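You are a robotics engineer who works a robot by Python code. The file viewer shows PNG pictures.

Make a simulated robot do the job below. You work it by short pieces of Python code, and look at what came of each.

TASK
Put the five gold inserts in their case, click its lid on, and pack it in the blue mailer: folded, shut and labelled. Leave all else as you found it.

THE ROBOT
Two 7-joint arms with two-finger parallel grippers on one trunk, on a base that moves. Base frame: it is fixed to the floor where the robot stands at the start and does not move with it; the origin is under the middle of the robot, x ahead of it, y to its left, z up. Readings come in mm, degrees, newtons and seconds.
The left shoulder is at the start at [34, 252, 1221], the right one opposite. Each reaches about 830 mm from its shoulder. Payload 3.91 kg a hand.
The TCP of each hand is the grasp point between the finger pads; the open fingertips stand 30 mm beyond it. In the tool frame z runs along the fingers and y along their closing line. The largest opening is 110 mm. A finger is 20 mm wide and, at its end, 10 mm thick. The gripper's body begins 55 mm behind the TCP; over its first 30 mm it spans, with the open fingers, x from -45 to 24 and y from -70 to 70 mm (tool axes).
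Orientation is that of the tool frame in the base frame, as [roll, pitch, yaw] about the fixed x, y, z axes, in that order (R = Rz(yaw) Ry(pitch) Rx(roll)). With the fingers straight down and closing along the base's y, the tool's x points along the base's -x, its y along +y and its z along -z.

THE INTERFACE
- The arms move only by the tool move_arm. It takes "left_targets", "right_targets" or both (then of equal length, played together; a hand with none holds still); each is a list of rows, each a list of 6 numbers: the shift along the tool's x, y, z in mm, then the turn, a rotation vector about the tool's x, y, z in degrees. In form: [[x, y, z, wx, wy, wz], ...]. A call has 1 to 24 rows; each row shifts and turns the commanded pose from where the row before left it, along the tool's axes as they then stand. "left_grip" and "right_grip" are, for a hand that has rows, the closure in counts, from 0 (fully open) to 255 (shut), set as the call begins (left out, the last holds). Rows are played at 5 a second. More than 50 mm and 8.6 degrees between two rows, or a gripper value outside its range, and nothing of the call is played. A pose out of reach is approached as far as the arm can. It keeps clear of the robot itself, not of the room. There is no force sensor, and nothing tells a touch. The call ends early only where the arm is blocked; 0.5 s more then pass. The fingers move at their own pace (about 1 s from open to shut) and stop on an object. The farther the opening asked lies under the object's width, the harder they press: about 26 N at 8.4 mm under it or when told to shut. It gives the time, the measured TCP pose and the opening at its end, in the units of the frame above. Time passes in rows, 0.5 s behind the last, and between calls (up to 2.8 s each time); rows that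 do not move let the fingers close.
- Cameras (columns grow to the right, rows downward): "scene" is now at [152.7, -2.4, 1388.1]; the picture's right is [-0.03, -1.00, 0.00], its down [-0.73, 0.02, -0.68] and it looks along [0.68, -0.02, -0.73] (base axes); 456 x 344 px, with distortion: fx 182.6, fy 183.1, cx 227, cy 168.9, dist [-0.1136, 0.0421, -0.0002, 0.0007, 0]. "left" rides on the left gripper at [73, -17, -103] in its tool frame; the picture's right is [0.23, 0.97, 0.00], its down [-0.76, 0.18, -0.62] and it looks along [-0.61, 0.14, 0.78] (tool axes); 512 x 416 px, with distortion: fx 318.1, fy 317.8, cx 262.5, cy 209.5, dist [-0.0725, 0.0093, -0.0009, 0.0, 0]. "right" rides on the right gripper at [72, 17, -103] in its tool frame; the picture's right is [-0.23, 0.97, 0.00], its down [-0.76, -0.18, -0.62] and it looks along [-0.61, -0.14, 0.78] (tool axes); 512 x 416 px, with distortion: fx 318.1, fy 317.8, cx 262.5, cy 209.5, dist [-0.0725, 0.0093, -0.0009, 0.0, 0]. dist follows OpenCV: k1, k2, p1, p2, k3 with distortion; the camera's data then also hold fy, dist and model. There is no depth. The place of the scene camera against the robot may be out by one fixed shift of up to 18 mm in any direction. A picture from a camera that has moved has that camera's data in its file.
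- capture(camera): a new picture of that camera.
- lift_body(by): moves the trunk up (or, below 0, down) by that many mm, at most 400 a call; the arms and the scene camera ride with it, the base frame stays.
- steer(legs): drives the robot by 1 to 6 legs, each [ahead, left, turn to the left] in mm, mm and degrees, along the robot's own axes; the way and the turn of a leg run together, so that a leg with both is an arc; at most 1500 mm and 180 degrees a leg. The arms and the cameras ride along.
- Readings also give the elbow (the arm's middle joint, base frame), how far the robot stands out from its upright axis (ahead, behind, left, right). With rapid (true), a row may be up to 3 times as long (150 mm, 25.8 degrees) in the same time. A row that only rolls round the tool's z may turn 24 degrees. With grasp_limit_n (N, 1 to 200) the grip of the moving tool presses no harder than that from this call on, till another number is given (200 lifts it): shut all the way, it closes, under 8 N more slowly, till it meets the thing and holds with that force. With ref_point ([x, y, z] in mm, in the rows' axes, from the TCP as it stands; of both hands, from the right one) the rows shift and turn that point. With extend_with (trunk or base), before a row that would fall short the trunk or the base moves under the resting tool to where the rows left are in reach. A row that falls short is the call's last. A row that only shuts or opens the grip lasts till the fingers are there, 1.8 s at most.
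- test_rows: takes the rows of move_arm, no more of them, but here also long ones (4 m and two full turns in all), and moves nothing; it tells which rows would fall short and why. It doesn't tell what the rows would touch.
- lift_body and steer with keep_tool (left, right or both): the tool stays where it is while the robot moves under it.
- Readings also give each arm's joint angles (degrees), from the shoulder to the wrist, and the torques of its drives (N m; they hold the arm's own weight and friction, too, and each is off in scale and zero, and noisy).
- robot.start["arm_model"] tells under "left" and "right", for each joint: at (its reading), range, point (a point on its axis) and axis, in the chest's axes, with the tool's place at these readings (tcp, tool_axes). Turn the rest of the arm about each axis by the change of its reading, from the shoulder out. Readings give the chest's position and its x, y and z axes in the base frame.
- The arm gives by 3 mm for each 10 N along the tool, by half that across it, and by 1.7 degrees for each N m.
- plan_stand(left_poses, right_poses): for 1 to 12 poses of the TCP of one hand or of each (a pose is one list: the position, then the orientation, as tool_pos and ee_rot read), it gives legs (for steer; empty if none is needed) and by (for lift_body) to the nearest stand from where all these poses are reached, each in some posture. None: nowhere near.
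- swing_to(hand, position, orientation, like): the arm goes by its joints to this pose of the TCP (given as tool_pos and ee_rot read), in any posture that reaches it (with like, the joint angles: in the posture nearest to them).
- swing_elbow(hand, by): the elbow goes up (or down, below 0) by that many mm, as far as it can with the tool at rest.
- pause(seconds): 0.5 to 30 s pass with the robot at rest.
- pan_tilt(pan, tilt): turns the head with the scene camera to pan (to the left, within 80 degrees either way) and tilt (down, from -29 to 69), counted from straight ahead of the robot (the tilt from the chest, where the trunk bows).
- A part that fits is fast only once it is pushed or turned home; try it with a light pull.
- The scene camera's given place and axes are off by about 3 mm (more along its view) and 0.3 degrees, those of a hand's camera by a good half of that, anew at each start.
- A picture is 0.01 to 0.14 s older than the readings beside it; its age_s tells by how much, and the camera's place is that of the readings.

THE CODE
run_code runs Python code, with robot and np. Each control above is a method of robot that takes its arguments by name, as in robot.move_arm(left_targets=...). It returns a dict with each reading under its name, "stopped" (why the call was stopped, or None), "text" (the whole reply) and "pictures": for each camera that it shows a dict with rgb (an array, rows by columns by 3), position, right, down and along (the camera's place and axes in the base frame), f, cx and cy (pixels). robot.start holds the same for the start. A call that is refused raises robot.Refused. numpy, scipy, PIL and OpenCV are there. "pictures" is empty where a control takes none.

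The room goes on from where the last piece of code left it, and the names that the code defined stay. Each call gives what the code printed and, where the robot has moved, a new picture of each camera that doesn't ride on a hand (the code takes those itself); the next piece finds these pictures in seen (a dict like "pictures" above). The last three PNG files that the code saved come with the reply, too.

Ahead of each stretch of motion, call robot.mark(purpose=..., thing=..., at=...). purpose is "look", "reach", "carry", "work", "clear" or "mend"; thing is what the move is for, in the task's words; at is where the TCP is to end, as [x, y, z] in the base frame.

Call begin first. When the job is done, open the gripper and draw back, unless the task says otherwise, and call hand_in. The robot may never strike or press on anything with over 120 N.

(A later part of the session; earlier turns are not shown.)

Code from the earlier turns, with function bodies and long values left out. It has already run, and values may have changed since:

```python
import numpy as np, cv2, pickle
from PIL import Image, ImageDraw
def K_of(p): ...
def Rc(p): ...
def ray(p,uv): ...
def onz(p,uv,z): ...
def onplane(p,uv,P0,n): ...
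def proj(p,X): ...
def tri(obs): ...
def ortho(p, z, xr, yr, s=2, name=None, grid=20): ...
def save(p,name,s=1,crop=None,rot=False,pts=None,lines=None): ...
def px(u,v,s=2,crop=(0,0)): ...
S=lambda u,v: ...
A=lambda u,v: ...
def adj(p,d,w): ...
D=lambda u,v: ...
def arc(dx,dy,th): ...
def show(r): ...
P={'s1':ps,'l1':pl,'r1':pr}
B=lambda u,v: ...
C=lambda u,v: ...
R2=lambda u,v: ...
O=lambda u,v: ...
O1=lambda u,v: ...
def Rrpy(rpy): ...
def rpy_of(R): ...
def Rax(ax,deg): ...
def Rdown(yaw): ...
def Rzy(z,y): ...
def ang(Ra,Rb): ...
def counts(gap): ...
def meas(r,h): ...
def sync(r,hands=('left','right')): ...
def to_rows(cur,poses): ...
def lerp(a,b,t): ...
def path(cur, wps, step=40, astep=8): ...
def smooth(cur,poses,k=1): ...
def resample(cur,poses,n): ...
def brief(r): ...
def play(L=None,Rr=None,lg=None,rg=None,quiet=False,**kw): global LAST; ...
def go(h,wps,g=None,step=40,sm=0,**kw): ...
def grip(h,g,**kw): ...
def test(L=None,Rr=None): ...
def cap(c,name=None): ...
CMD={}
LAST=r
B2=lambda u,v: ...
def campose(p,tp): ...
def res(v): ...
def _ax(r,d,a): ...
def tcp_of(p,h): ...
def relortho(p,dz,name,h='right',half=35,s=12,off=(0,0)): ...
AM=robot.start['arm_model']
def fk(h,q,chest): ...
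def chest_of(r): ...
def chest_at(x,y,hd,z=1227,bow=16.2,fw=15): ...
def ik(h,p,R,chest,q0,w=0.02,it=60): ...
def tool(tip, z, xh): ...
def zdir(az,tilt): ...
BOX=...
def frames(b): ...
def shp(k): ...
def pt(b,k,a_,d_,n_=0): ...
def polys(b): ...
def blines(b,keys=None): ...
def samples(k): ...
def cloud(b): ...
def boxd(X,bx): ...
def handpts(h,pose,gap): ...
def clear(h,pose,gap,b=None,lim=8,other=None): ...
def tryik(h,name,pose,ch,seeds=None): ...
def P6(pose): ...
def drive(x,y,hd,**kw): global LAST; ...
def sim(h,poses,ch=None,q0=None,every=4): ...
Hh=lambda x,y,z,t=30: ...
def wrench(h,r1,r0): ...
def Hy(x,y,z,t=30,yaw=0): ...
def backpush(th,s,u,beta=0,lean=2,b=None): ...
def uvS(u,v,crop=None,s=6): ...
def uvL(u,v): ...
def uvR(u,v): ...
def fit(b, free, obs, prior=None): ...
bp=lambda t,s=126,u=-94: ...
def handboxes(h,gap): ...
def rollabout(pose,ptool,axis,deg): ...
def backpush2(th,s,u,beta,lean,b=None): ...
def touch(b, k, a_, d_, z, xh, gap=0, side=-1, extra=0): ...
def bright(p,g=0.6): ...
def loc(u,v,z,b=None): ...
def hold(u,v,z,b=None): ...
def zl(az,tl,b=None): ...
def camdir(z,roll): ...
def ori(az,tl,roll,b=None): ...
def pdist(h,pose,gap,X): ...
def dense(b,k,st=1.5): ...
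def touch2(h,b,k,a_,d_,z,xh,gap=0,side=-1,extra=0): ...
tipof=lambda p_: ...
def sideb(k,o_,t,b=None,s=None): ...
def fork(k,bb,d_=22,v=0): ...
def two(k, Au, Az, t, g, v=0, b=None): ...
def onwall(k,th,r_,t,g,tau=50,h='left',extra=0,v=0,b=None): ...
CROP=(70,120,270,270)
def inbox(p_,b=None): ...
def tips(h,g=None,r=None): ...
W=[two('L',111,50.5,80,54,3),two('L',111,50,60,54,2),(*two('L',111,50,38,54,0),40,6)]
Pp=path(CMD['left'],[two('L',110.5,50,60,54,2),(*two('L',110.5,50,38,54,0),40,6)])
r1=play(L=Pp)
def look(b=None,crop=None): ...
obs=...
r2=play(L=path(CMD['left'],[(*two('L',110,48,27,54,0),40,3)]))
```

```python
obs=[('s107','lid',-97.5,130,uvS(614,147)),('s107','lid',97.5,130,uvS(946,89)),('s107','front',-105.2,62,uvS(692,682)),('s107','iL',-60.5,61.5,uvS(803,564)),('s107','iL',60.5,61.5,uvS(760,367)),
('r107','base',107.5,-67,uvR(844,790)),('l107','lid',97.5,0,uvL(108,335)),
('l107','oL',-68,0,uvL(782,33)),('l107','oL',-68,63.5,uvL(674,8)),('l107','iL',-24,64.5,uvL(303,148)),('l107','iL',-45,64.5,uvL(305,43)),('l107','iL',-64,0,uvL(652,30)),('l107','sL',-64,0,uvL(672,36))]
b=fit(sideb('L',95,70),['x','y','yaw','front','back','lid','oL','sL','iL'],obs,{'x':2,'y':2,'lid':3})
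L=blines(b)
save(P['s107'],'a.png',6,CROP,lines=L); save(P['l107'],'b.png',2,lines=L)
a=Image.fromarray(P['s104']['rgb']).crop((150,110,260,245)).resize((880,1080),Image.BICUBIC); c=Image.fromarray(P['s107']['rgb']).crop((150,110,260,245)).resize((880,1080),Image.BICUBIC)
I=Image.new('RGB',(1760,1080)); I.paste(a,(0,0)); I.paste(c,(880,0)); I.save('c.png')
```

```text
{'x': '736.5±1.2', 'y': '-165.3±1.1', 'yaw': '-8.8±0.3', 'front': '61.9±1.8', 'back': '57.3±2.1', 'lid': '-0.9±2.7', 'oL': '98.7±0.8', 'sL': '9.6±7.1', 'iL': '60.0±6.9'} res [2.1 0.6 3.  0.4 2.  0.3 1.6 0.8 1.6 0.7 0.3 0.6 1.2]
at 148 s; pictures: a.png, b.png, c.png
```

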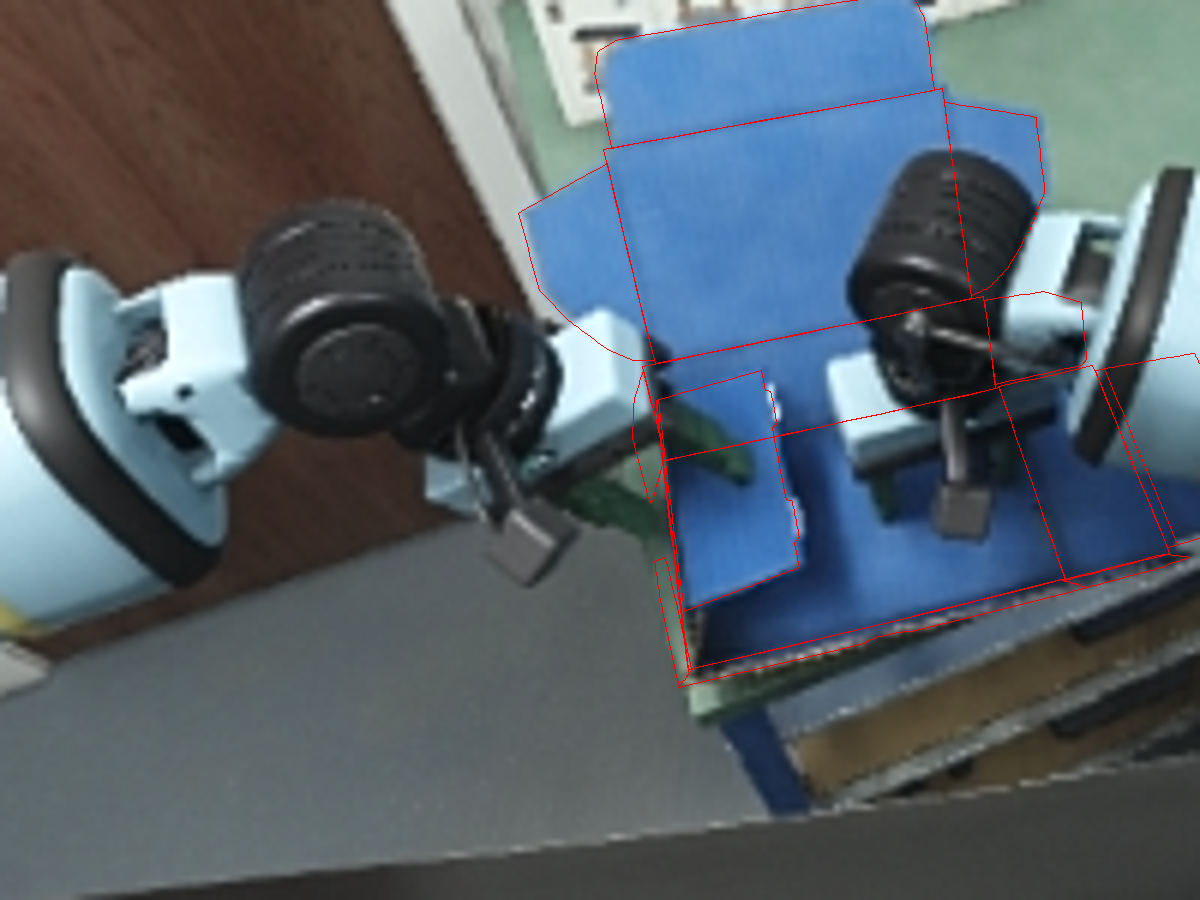

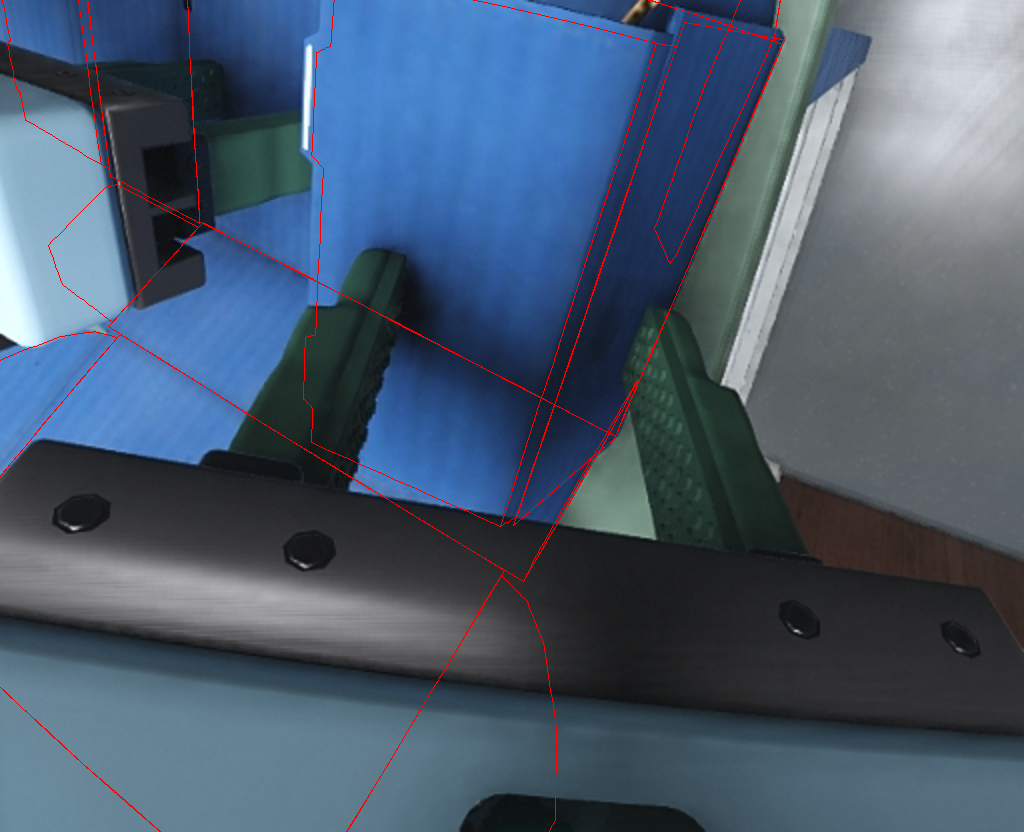

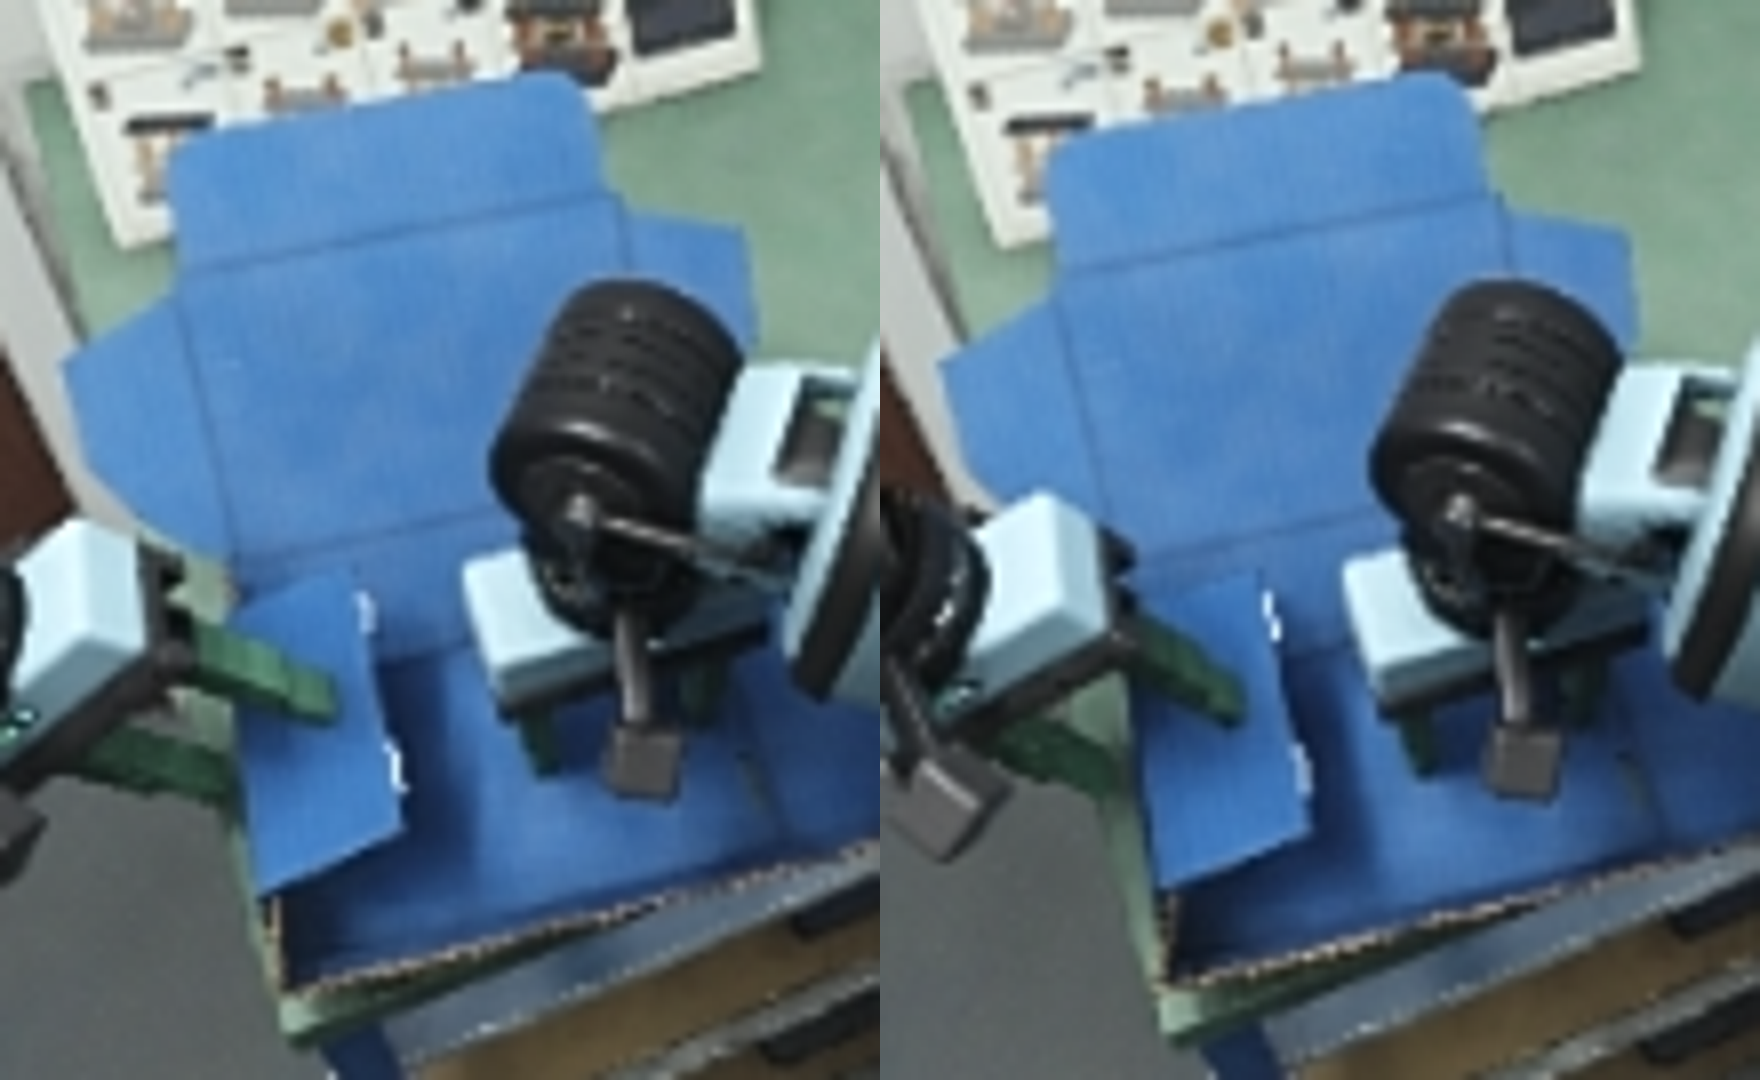

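```python
BOX.update(x=736.6,y=-165.6,yaw=-8.7,front=63,back=57)
def twoU(k,Bu,Bz,t,g,v=0,b=None):
    # as two(), but given the inner fingertip
    a=np.radians(t); return two(k,abs(Bu)+g*np.cos(a),Bz-g*np.sin(a),t,g,v,b)
print(tips('left'))
T=twoU('L',70,66,22,45)
robot.mark(purpose='work',thing='left side wall of the blue mailer',at=[float(x) for x in T[0]])
r3=play(L=path(CMD['left'],[(*T,3,1.5)]),lg=45)
print(tips('left'),wrench('left',r3,r1))
look()
```

```text
[array([-60.7,   0.7,  78.4]), array([-109.2,    0.3,   52.7])]
t=148.6 stop=None
 l [ 639.1 -150.3  896. ] [-156.2    0.3  -98.7] gap 47.5  err [ 3.4 -0.1  9.6] 1.8deg q=[ 74  40 -76 110  71 -68  72] tq=[ 8.6  4.8 -0.5 -2.3 -1.2 -2.3 -0.1]
 r [ 787.5 -172.6  832.9] [-180.     0.5  -94.7] gap 61.4  err [ 1.5  2.4 11.4] 0.5deg q=[  64   16  -68   90 -131   96 -126] tq=[ 5.5 -0.6  0.8  0.5  1.   0.1 -0. ]
[array([-64.9,   0.5,  77.1]), array([-108.3,    0.6,   58. ])] [ 6.2 -3.7 13.8]
pics 110
at 149 s; pictures: scene, a.png, b.png, c.png
```

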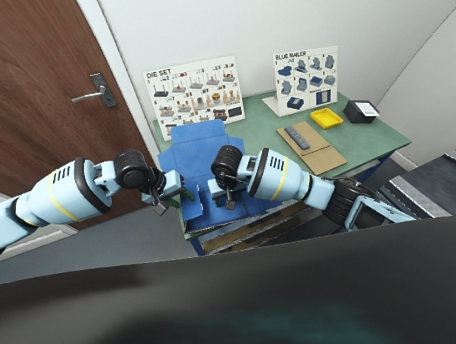

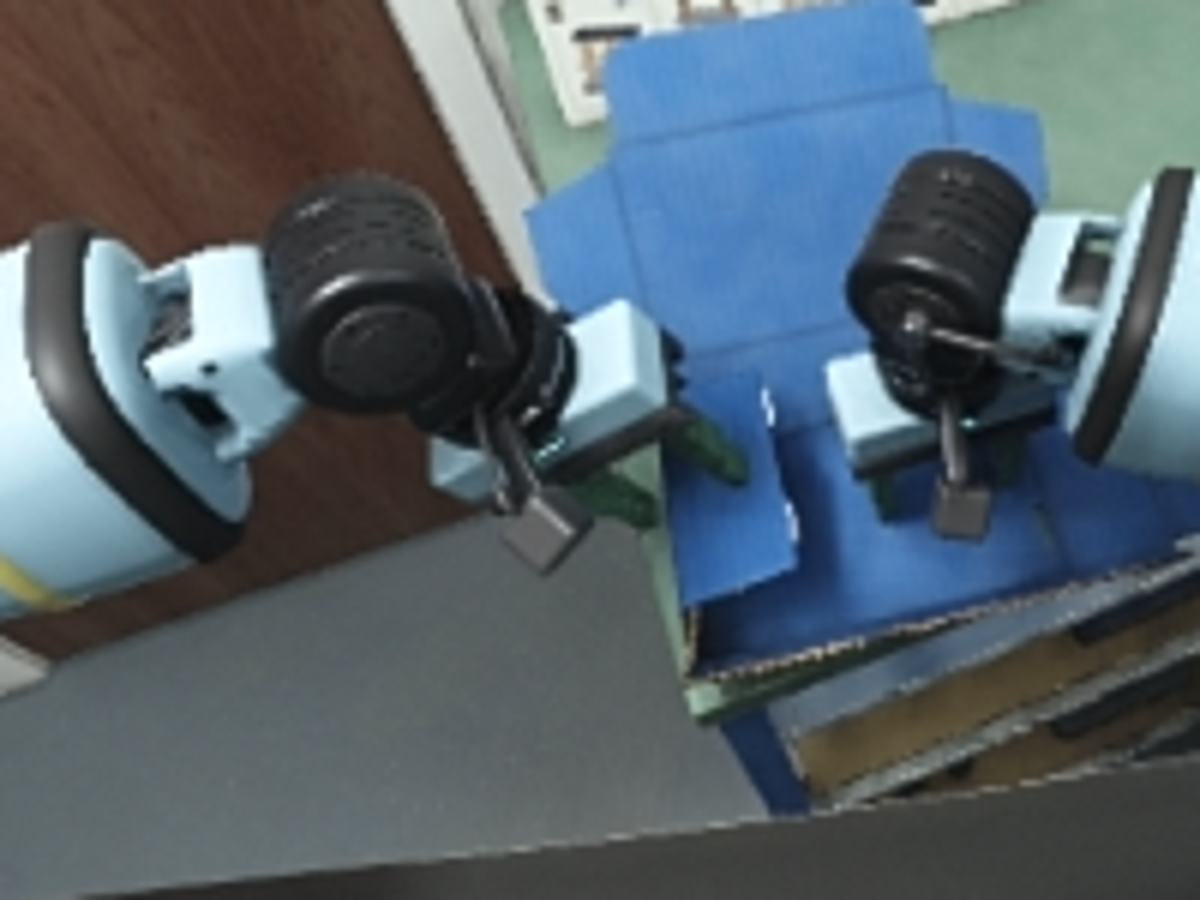

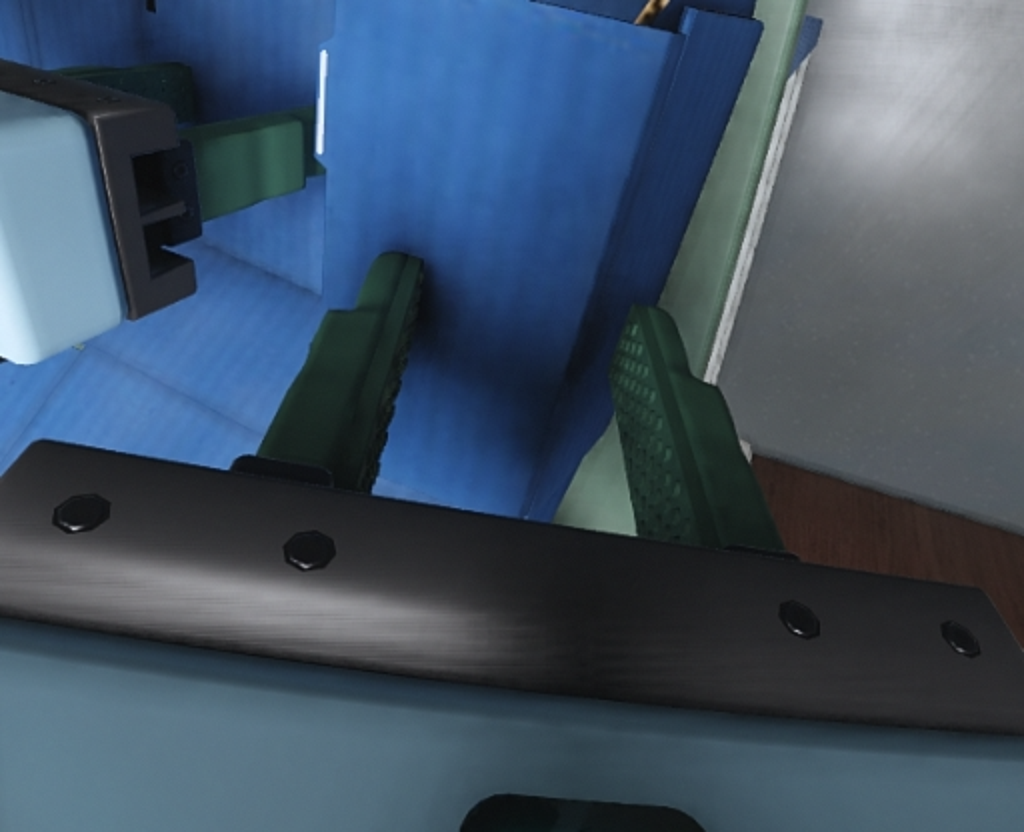

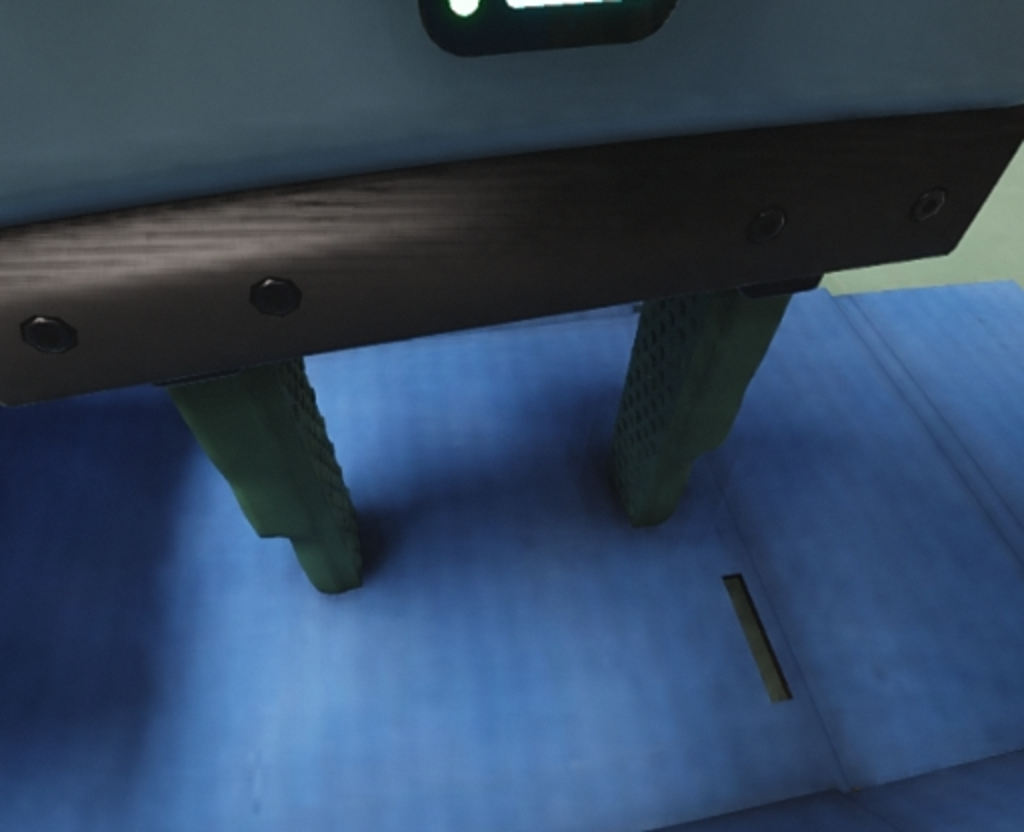

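```python
def side(u,v,z,tl=77,az=180,roll=0,b=None):
    zz,xh=ori(az,tl,roll,b); return tool(loc(u,v,z,b),zz,xh)
b0=dict(sideb('L',96,72,s=8),earFL=95,earBL=95)
print(AM['right']['range'])
# front right ear: the far finger (+v) pushes, gap 58
gF=58; zt=38
def earpts(b,k): return np.vstack([dense(b,k),cloud(b)[k]])
def earangle(h,pose,g,b,k,e0=0):
    # smallest ear angle from e0 on that is free of the hand
    for e in np.arange(e0,180,2):
        if pdist(h,pose,g,cloud(dict(b,**{k:e}))[k])>1: return e
    return 180
F_=[(182,-150,zt+8),(146,-148,zt),(146,-125,zt),(142,-103,zt),(130,-85,zt),(108,-74,zt),(84,-72,zt),(64,-72,zt)]
e=0; prev=None
for w in F_:
    p_=side(*w)
    for q_ in ([p_] if prev is None else path(prev,[p_],4)): e=earangle('right',q_,gF,b0,'earFR',e)
    prev=p_; print(w,e,clear('right',p_,gF,dict(b0,earFR=e),6,('left',meas(LAST,'left'),47)))
up=(loc(70,-8,112),CMD['right'][1])
Pa=path(CMD['right'],[(loc(54,0,60),CMD['right'][1]),(loc(75,-12,118),lerp(CMD['right'],side(*F_[0]),.1)[1]),(loc(165,-95,125),lerp(CMD['right'],side(*F_[0]),.6)[1]),side(*F_[0])])
print(len(Pa),ang(CMD['right'][1],side(*F_[0])[1]))
for p_ in Pa: print(inbox(tipof(p_)),clear('right',p_,60,b0,10,('left',meas(LAST,'left'),47)))
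q=sim('right',Pa+[side(*w) for w in F_[1:]],every=2)
```

```text
[[-66.0, 170.0], [-23.0, 147.0], [-147.0, 147.0], [2.0, 144.0], [-164.0, 164.0], [-115.0, 115.0], [-172.0, 172.0]]
(182, -150, 46) 0 []
(146, -148, 38) 0 []
(146, -125, 38) 12 ['earFR:fing+ 2']
(142, -103, 38) 34 ['earFR:tip+ 1']
(130, -85, 38) 62 ['earFR:tip+ 1']
(108, -74, 38) 92 ['earFR:tip+ 2']
(84, -72, 38) 120 ['earFR:tip+ 1']
(64, -72, 38) 140 ['front:fing- 6', 'earFR:tip+ 2']
17 115.60983939539611
[54. -0. 30.] ['OTHER:body 36']
[62.9 -7.6 59.1] []
[ 71.8 -15.   88.3] []
[ 80.8 -27.   89.7] []
[ 89.8 -38.8  91.4] []
[ 98.7 -50.3  93.3] []
[107.6 -61.6  95.4] []
[116.6 -72.5  97.7] []
[125.5 -83.1 100.2] []
[134.6 -93.5 102.8] []
[ 143.8 -103.5  105.5] []
[ 149.6 -112.    95.6] []
[ 155.5 -120.2   85.7] []
[ 161.7 -128.    75.8] []
[ 168.1 -135.6   65.9] []
[ 174.9 -142.9   56. ] []
[ 182. -150.   46.] []
   0 [  72   19  -75   93 -122   94 -122] el [1023 -376 1044] 
   2 [  81   26  -78   99 -104   91 -113] el [1066 -373 1096] 
   4 [  82   34  -79  101  -92   84 -108] el [1101 -399 1106] 
   6 [  80   41  -78  103  -83   79 -105] el [1130 -434 1106] 
   8 [  76   49  -76  105  -73   74 -104] el [1154 -474 1104] 
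   10 [  70   56  -73  106  -64   69 -104] el [1172 -518 1102] 
   12 [  60   60  -71  104  -54   64 -108] el [1177 -556 1091] 
   14 [  49   63  -67  101  -43   60 -113] el [1178 -591 1080] 
   16 [  38   64  -62   98  -30   58 -118] el [1173 -621 1068] 
   18 [  39   57  -62   96  -35   56 -113] el [1157 -599 1041] 
   20 [  43   51  -61   90  -39   58 -109] el [1141 -569 1023] 
   22 [  45   46  -62   90  -43   54 -104] el [1123 -548 1007] 
   23 [  45   44  -62   91  -45   52 -102] el [1115 -543 1000]
at 149 s; pictures: none, as the robot has not moved
```

```python
o,U,V,N=frames(BOX)['base']
S0=side(*F_[0]); c0=CMD['right']
def tiplerp(a,b,t,tip):
    R=lerp(a,b,t)[1]; return (np.array(tip)-30*R[:,2],R)
Pa=path(c0,[tiplerp(c0,S0,.03,loc(56,0,35)),tiplerp(c0,S0,.12,loc(70,-12,75)),tiplerp(c0,S0,.35,loc(115,-65,92)),tiplerp(c0,S0,.65,loc(160,-122,82)),side(176,-150,44)],45,8.4)
Pa=smooth(c0,Pa,1)
print(len(Pa),[clear('right',p_,60,b0,10) for p_ in Pa[1:]])
Ln=(CMD['left'][0]+2*U+3*N,CMD['left'][1])
PL=path(CMD['left'],[Ln],2); PL+=[Ln]*(len(Pa)-len(PL))
robot.mark(purpose='reach',thing='front right ear of the blue mailer',at=[float(x) for x in Pa[-1][0]])
r4=play(L=PL,Rr=Pa,rg=58)
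print(tips('left'),tips('right'))
look(b0)
```

```text
18 [[], [], [], [], [], [], [], [], [], [], [], [], [], [], [], [], []]
t=152.6 stop=None
 l [ 640.3 -149.   894.4] [-157.2    0.2  -98.7] gap 46.2  err [2.6 1.5 5. ] 0.8deg q=[ 74  40 -77 110  71 -69  72] tq=[10.   2.2  2.9 -0.3 -0.9 -1.  -0. ]
 r [ 918.6 -345.3  852.4] [-178.9  -77.   170.2] gap 57.5  err [ 1.8 -0.4  0.7] 0.2deg q=[  15   52  -28   98  -52   70 -103] tq=[ 6.6 10.2  5.7  4.2  0.8  0.1 -0. ]
[array([-64.8,   1.9,  74.7]), array([-107.4,    2. ,   56.8])] [array([ 177.8, -178.9,   44.8]), array([ 177.9, -121.4,   44.5])]
pics 113
at 153 s; pictures: scene, a.png, b.png, c.png
```

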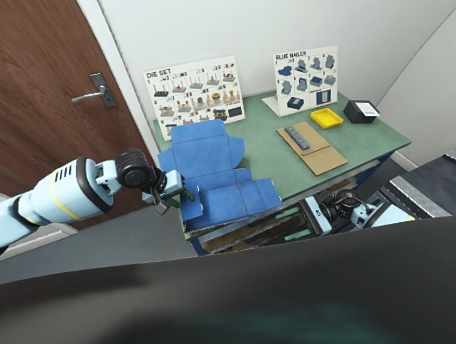

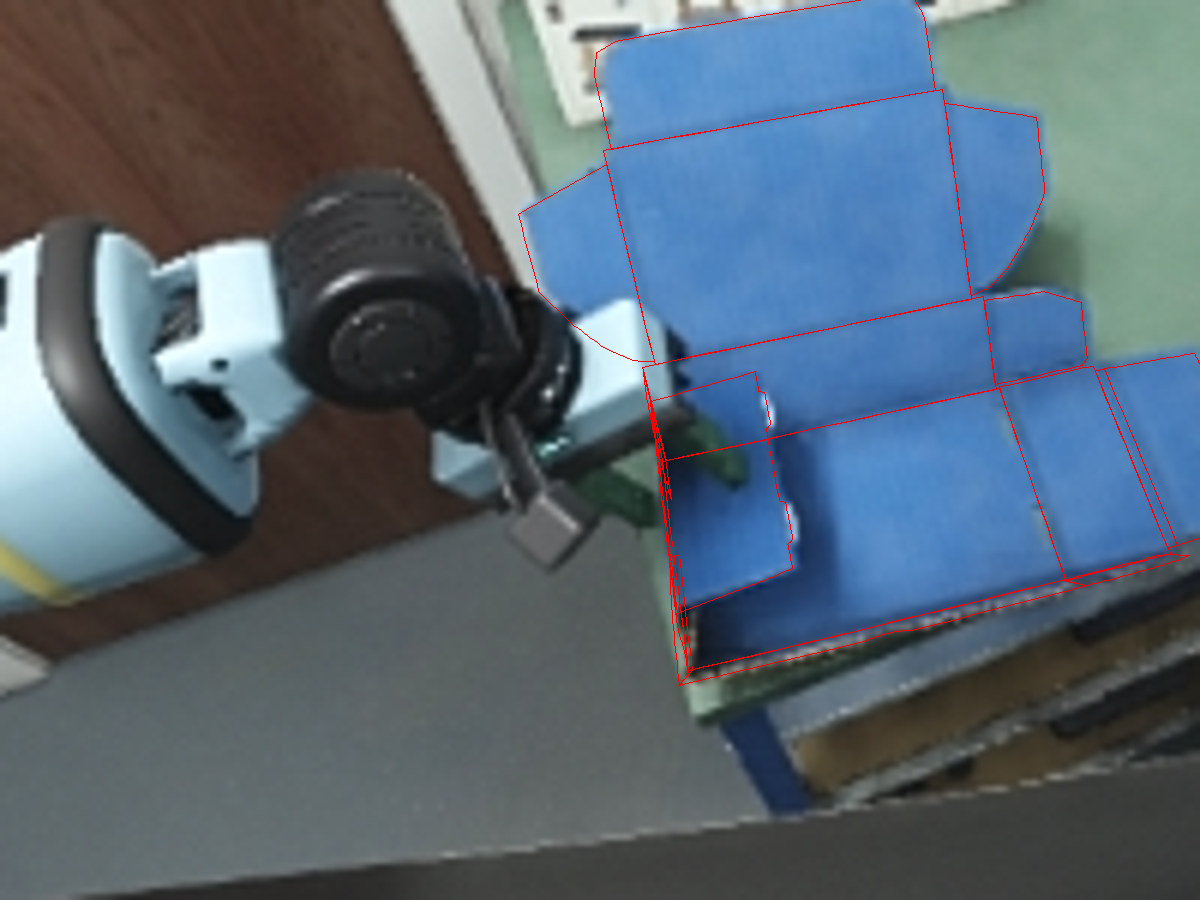

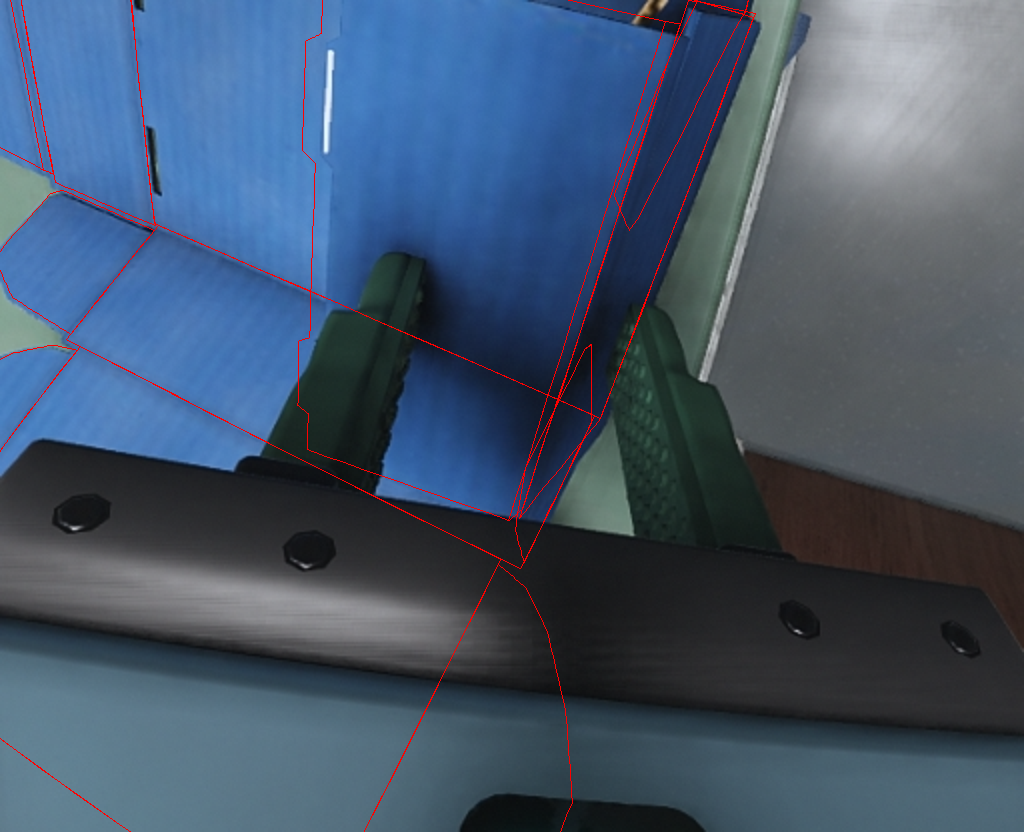

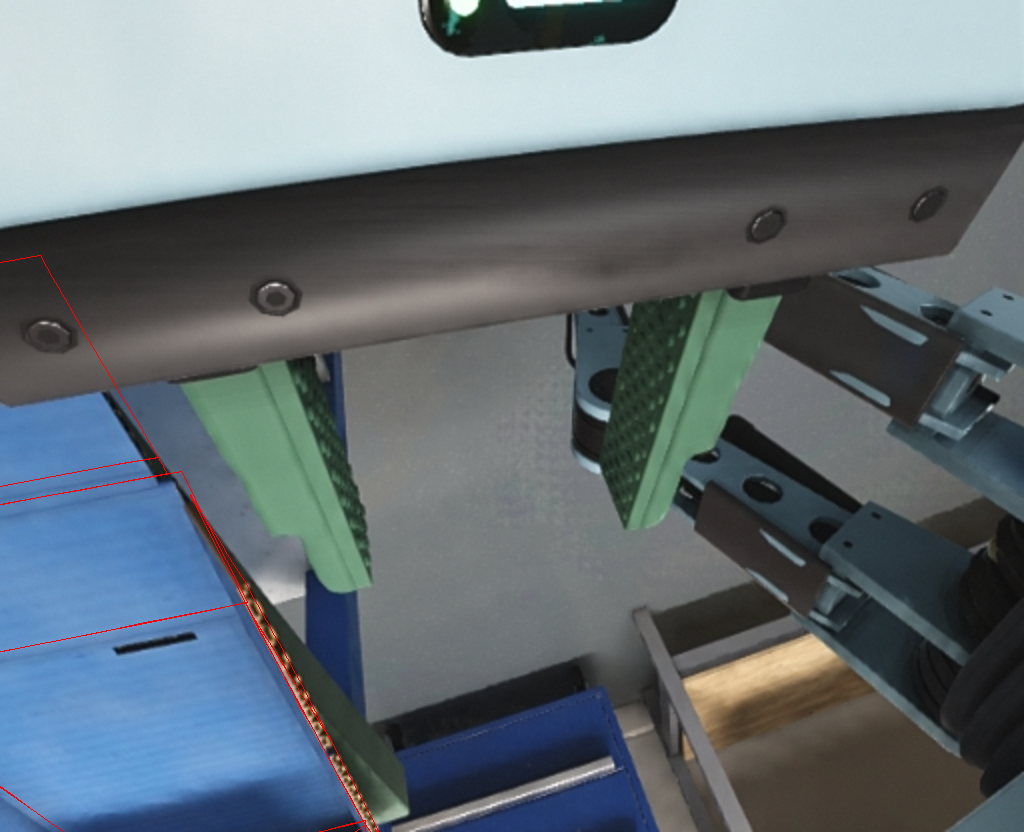

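```python
Pb=smooth(CMD['right'],path(CMD['right'],[side(150,-142,zt),side(146,-122,zt),side(142,-103,zt),side(130,-85,zt),side(108,-74,zt),side(84,-71,zt),side(64,-70,zt)],20),1)
Ln=(CMD['left'][0]-3*N,CMD['left'][1])
PL=path(CMD['left'],[Ln],2); PL+=[Ln]*(len(Pb)-len(PL))
robot.mark(purpose='work',thing='front right ear of the blue mailer',at=[float(x) for x in Pb[-1][0]])
r5=play(L=PL,Rr=Pb)
print(tips('left'),tips('right'))
look(dict(b0,earFR=135))
```

```text
t=155.8 stop=None
 l [ 639.7 -148.2  891.6] [-157.1    0.4  -98.3] gap 46.6  err [2.  2.3 5.2] 1.1deg q=[ 74  40 -77 110  70 -68  72] tq=[ 9.8  2.9  1.6  0.8 -0.3 -1.3 -0.2]
 r [ 818.5 -247.   846.6] [-179.8  -77.1  171. ] gap 58.1  err [0.3 1.9 0.9] 0.2deg q=[ 31  35 -38  91 -64  64 -92] tq=[ 9.5  4.7  5.3  5.   1.   0.2 -0.1]
[array([-65.3,   2.9,  72. ]), array([-108.2,    2.7,   53.9])] [array([ 64. , -97.1,  38.9]), array([ 64.1, -39. ,  38.9])]
pics 116
at 156 s; pictures: scene, a.png, b.png, c.png
```

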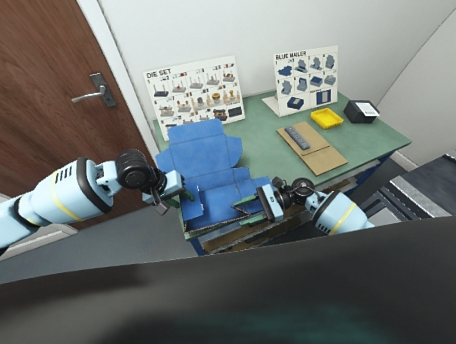

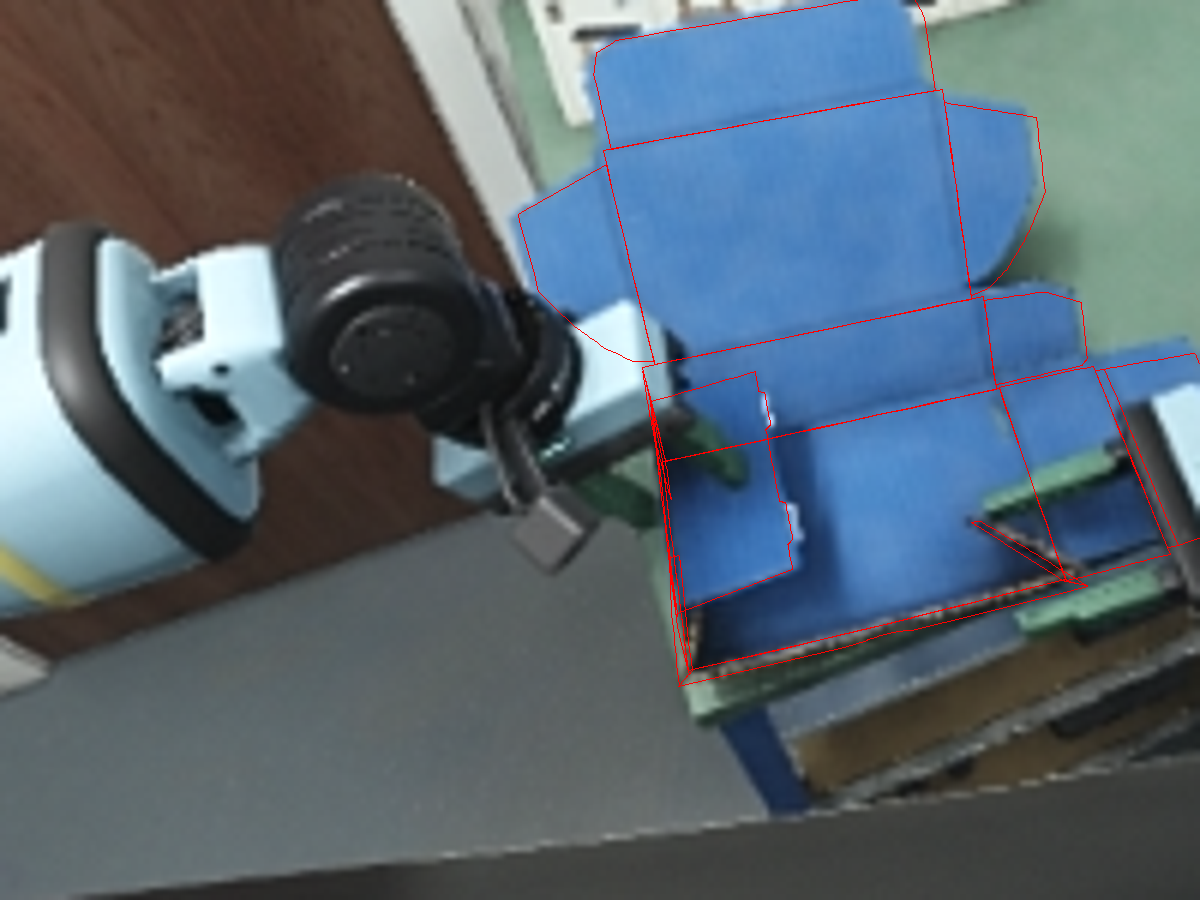

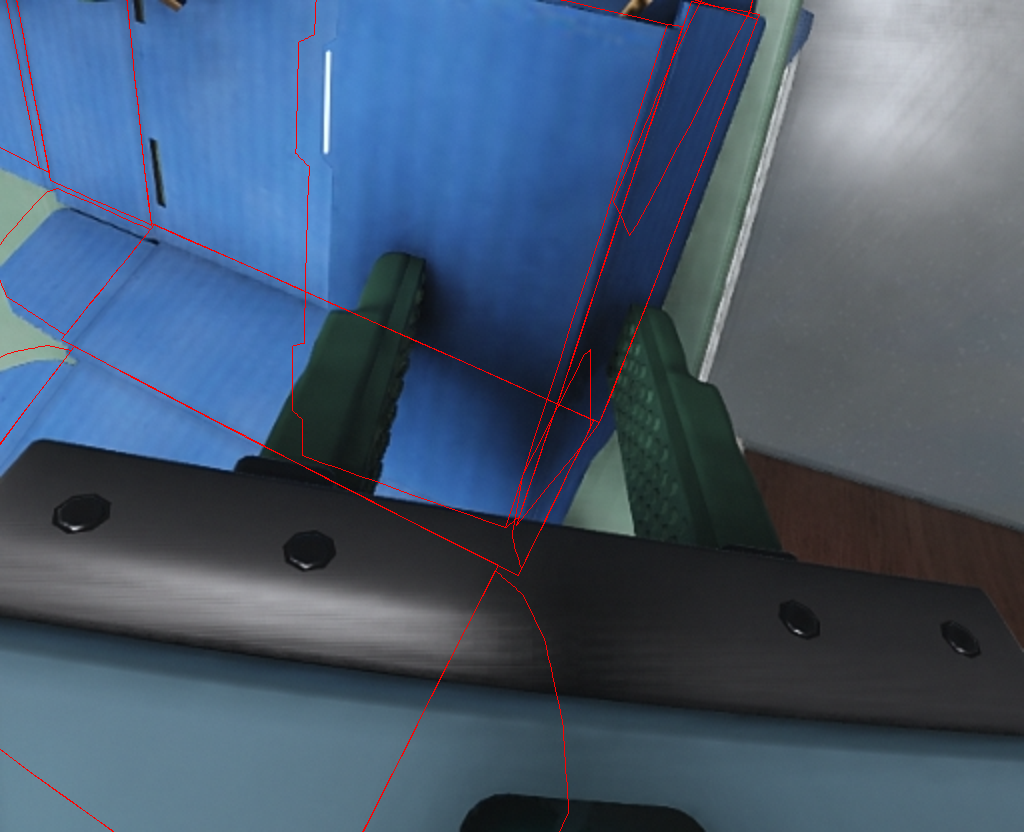

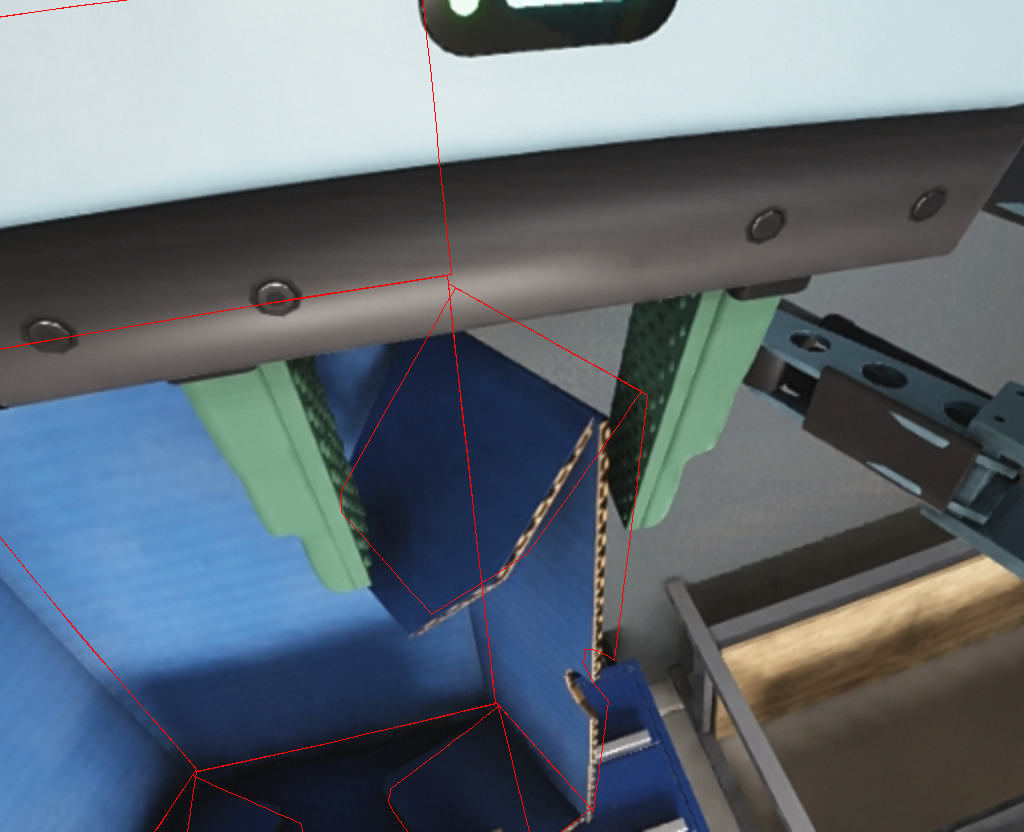

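```python
obs=[('s116','lid',-97.5,130,uvS(600,150)),('s116','lid',97.5,130,uvS(930,85)),('s116','front',-105.2,62,uvS(690,680)),('s116','iL',-60.5,61.5,uvS(801,565)),('s116','iL',60.5,61.5,uvS(757,375)),('s116','dustL',104,54,uvS(512,217)),
('l116','base',107.5,67,uvL(158,240)),('l116','lid',97.5,0,uvL(76,362)),('l116','oR',68,63.5,uvL(58,203)),
('l116','oL',-68,0,uvL(766,18)),('l116','oL',-68,63.5,uvL(683,3)),('l116','iL',-24,64.5,uvL(325,152)),('l116','iL',-45,64.5,uvL(327,52)),
('r116','front',105.2,62,uvR(607,420)),('r116','earFR',58,38,uvR(505,578)),('r116','earFR',46,62,uvR(412,635)),('r116','front',-105.2,62,uvR(588,822))]
b=fit(dict(b0,earFR=138),['x','y','yaw','front','back','lid','oL','sL','iL','earFR'],obs,{'x':4,'y':4,'lid':3})
print([inbox(meas(LAST,'right')[0]+meas(LAST,'right')[1]@[0,s*29,30],b) for s in(-1,1)])
```

```text
{'x': '734.1±1.5', 'y': '-161.2±1.2', 'yaw': '-7.2±0.2', 'front': '63.5±1.0', 'back': '60.0±1.8', 'lid': '-4.0±3.7', 'oL': '98.4±0.7', 'sL': '-4.4±10.6', 'iL': '82.6±9.3', 'earFR': '137.2±1.2'} res [1.6 1.  2.5 1.3 0.7 0.6 0.4 1.4 0.9 0.7 0.2 1.8 0.3 0.5 1.6 0.6 0.4]
[array([  64.5, -102.7,   38.9]), array([ 66.1, -44.7,  38.9])]
at 156 s; pictures: none, as the robot has not moved
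```

```python
BOX.update(x=734.3,y=-161.6,yaw=-7.2,front=63.5,back=59.5,lid=-2,earFL=97,earBL=97)
b0=sideb('L',98,78,s=5)
T=side(64,-66,zt)
robot.mark(purpose='work',thing='front right ear of the blue mailer',at=[float(x) for x in T[0]])
r6=play(Rr=path(CMD['right'],[T],3)+[T],rg=6)
save(cap('right','r119'),'d.png',2,rot=True)
print(tips('left'))
gB=66
B_=[(178,154,46),(150,148,zt),(146,126,zt),(142,107,zt),(130,89,zt),(108,78,zt),(84,76,zt),(66,75,zt-2)]
e=0; prev=None
for w in B_:
    p_=side(*w)
    for q_ in ([p_] if prev is None else path(prev,[p_],4)): e=earangle('right',q_,gB,b0,'earBR',e)
    prev=p_; print(w,e,clear('right',p_,gB,dict(b0,earBR=e,earFR=85),8))
print(clear('right',side(66,66,zt-2),6,dict(b0,earBR=176,back=90,lid=0,earFR=85),10))
look()
```

```text
t=157.3 stop=None
 l [ 637.4 -148.2  889.5] [-157.7    0.3  -98.4] gap 45.7  err [-0.3  2.3  3.1] 0.5deg q=[ 74  40 -77 110  70 -69  72] tq=[12.5  1.3  3.8  2.6 -0.1 -0.3 -0.1]
 r [ 818.5 -237.1  847.3] [178.1 -76.8 174.4] gap 12.4  err [-0.   1.7  1.6] 0.5deg q=[ 33  34 -39  88 -64  66 -93] tq=[9.8 3.5 5.  5.9 1.4 0.2 0.3]
[array([-65.3,   0.6,  69.4]), array([-107.6,    1.5,   52.1])]
(178, 154, 46) 0 []
(150, 148, 38) 0 []
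(146, 126, 38) 16 ['earBR:fing- 1']
(142, 107, 38) 38 ['earBR:tip- 2']
(130, 89, 38) 62 ['earBR:tip- 2']
(108, 78, 38) 92 ['earBR:tip- 2']
(84, 76, 38) 120 ['earBR:tip- 1']
(66, 75, 36) 136 ['dustR:root+ 5', 'earBR:tip- 1']
['back:tip+ 2', 'lid:fing+ 9', 'dustR:cam 7', 'earBR:tip- 1']
pics 120
at 157 s; pictures: scene, a.png, b.png, c.png
```

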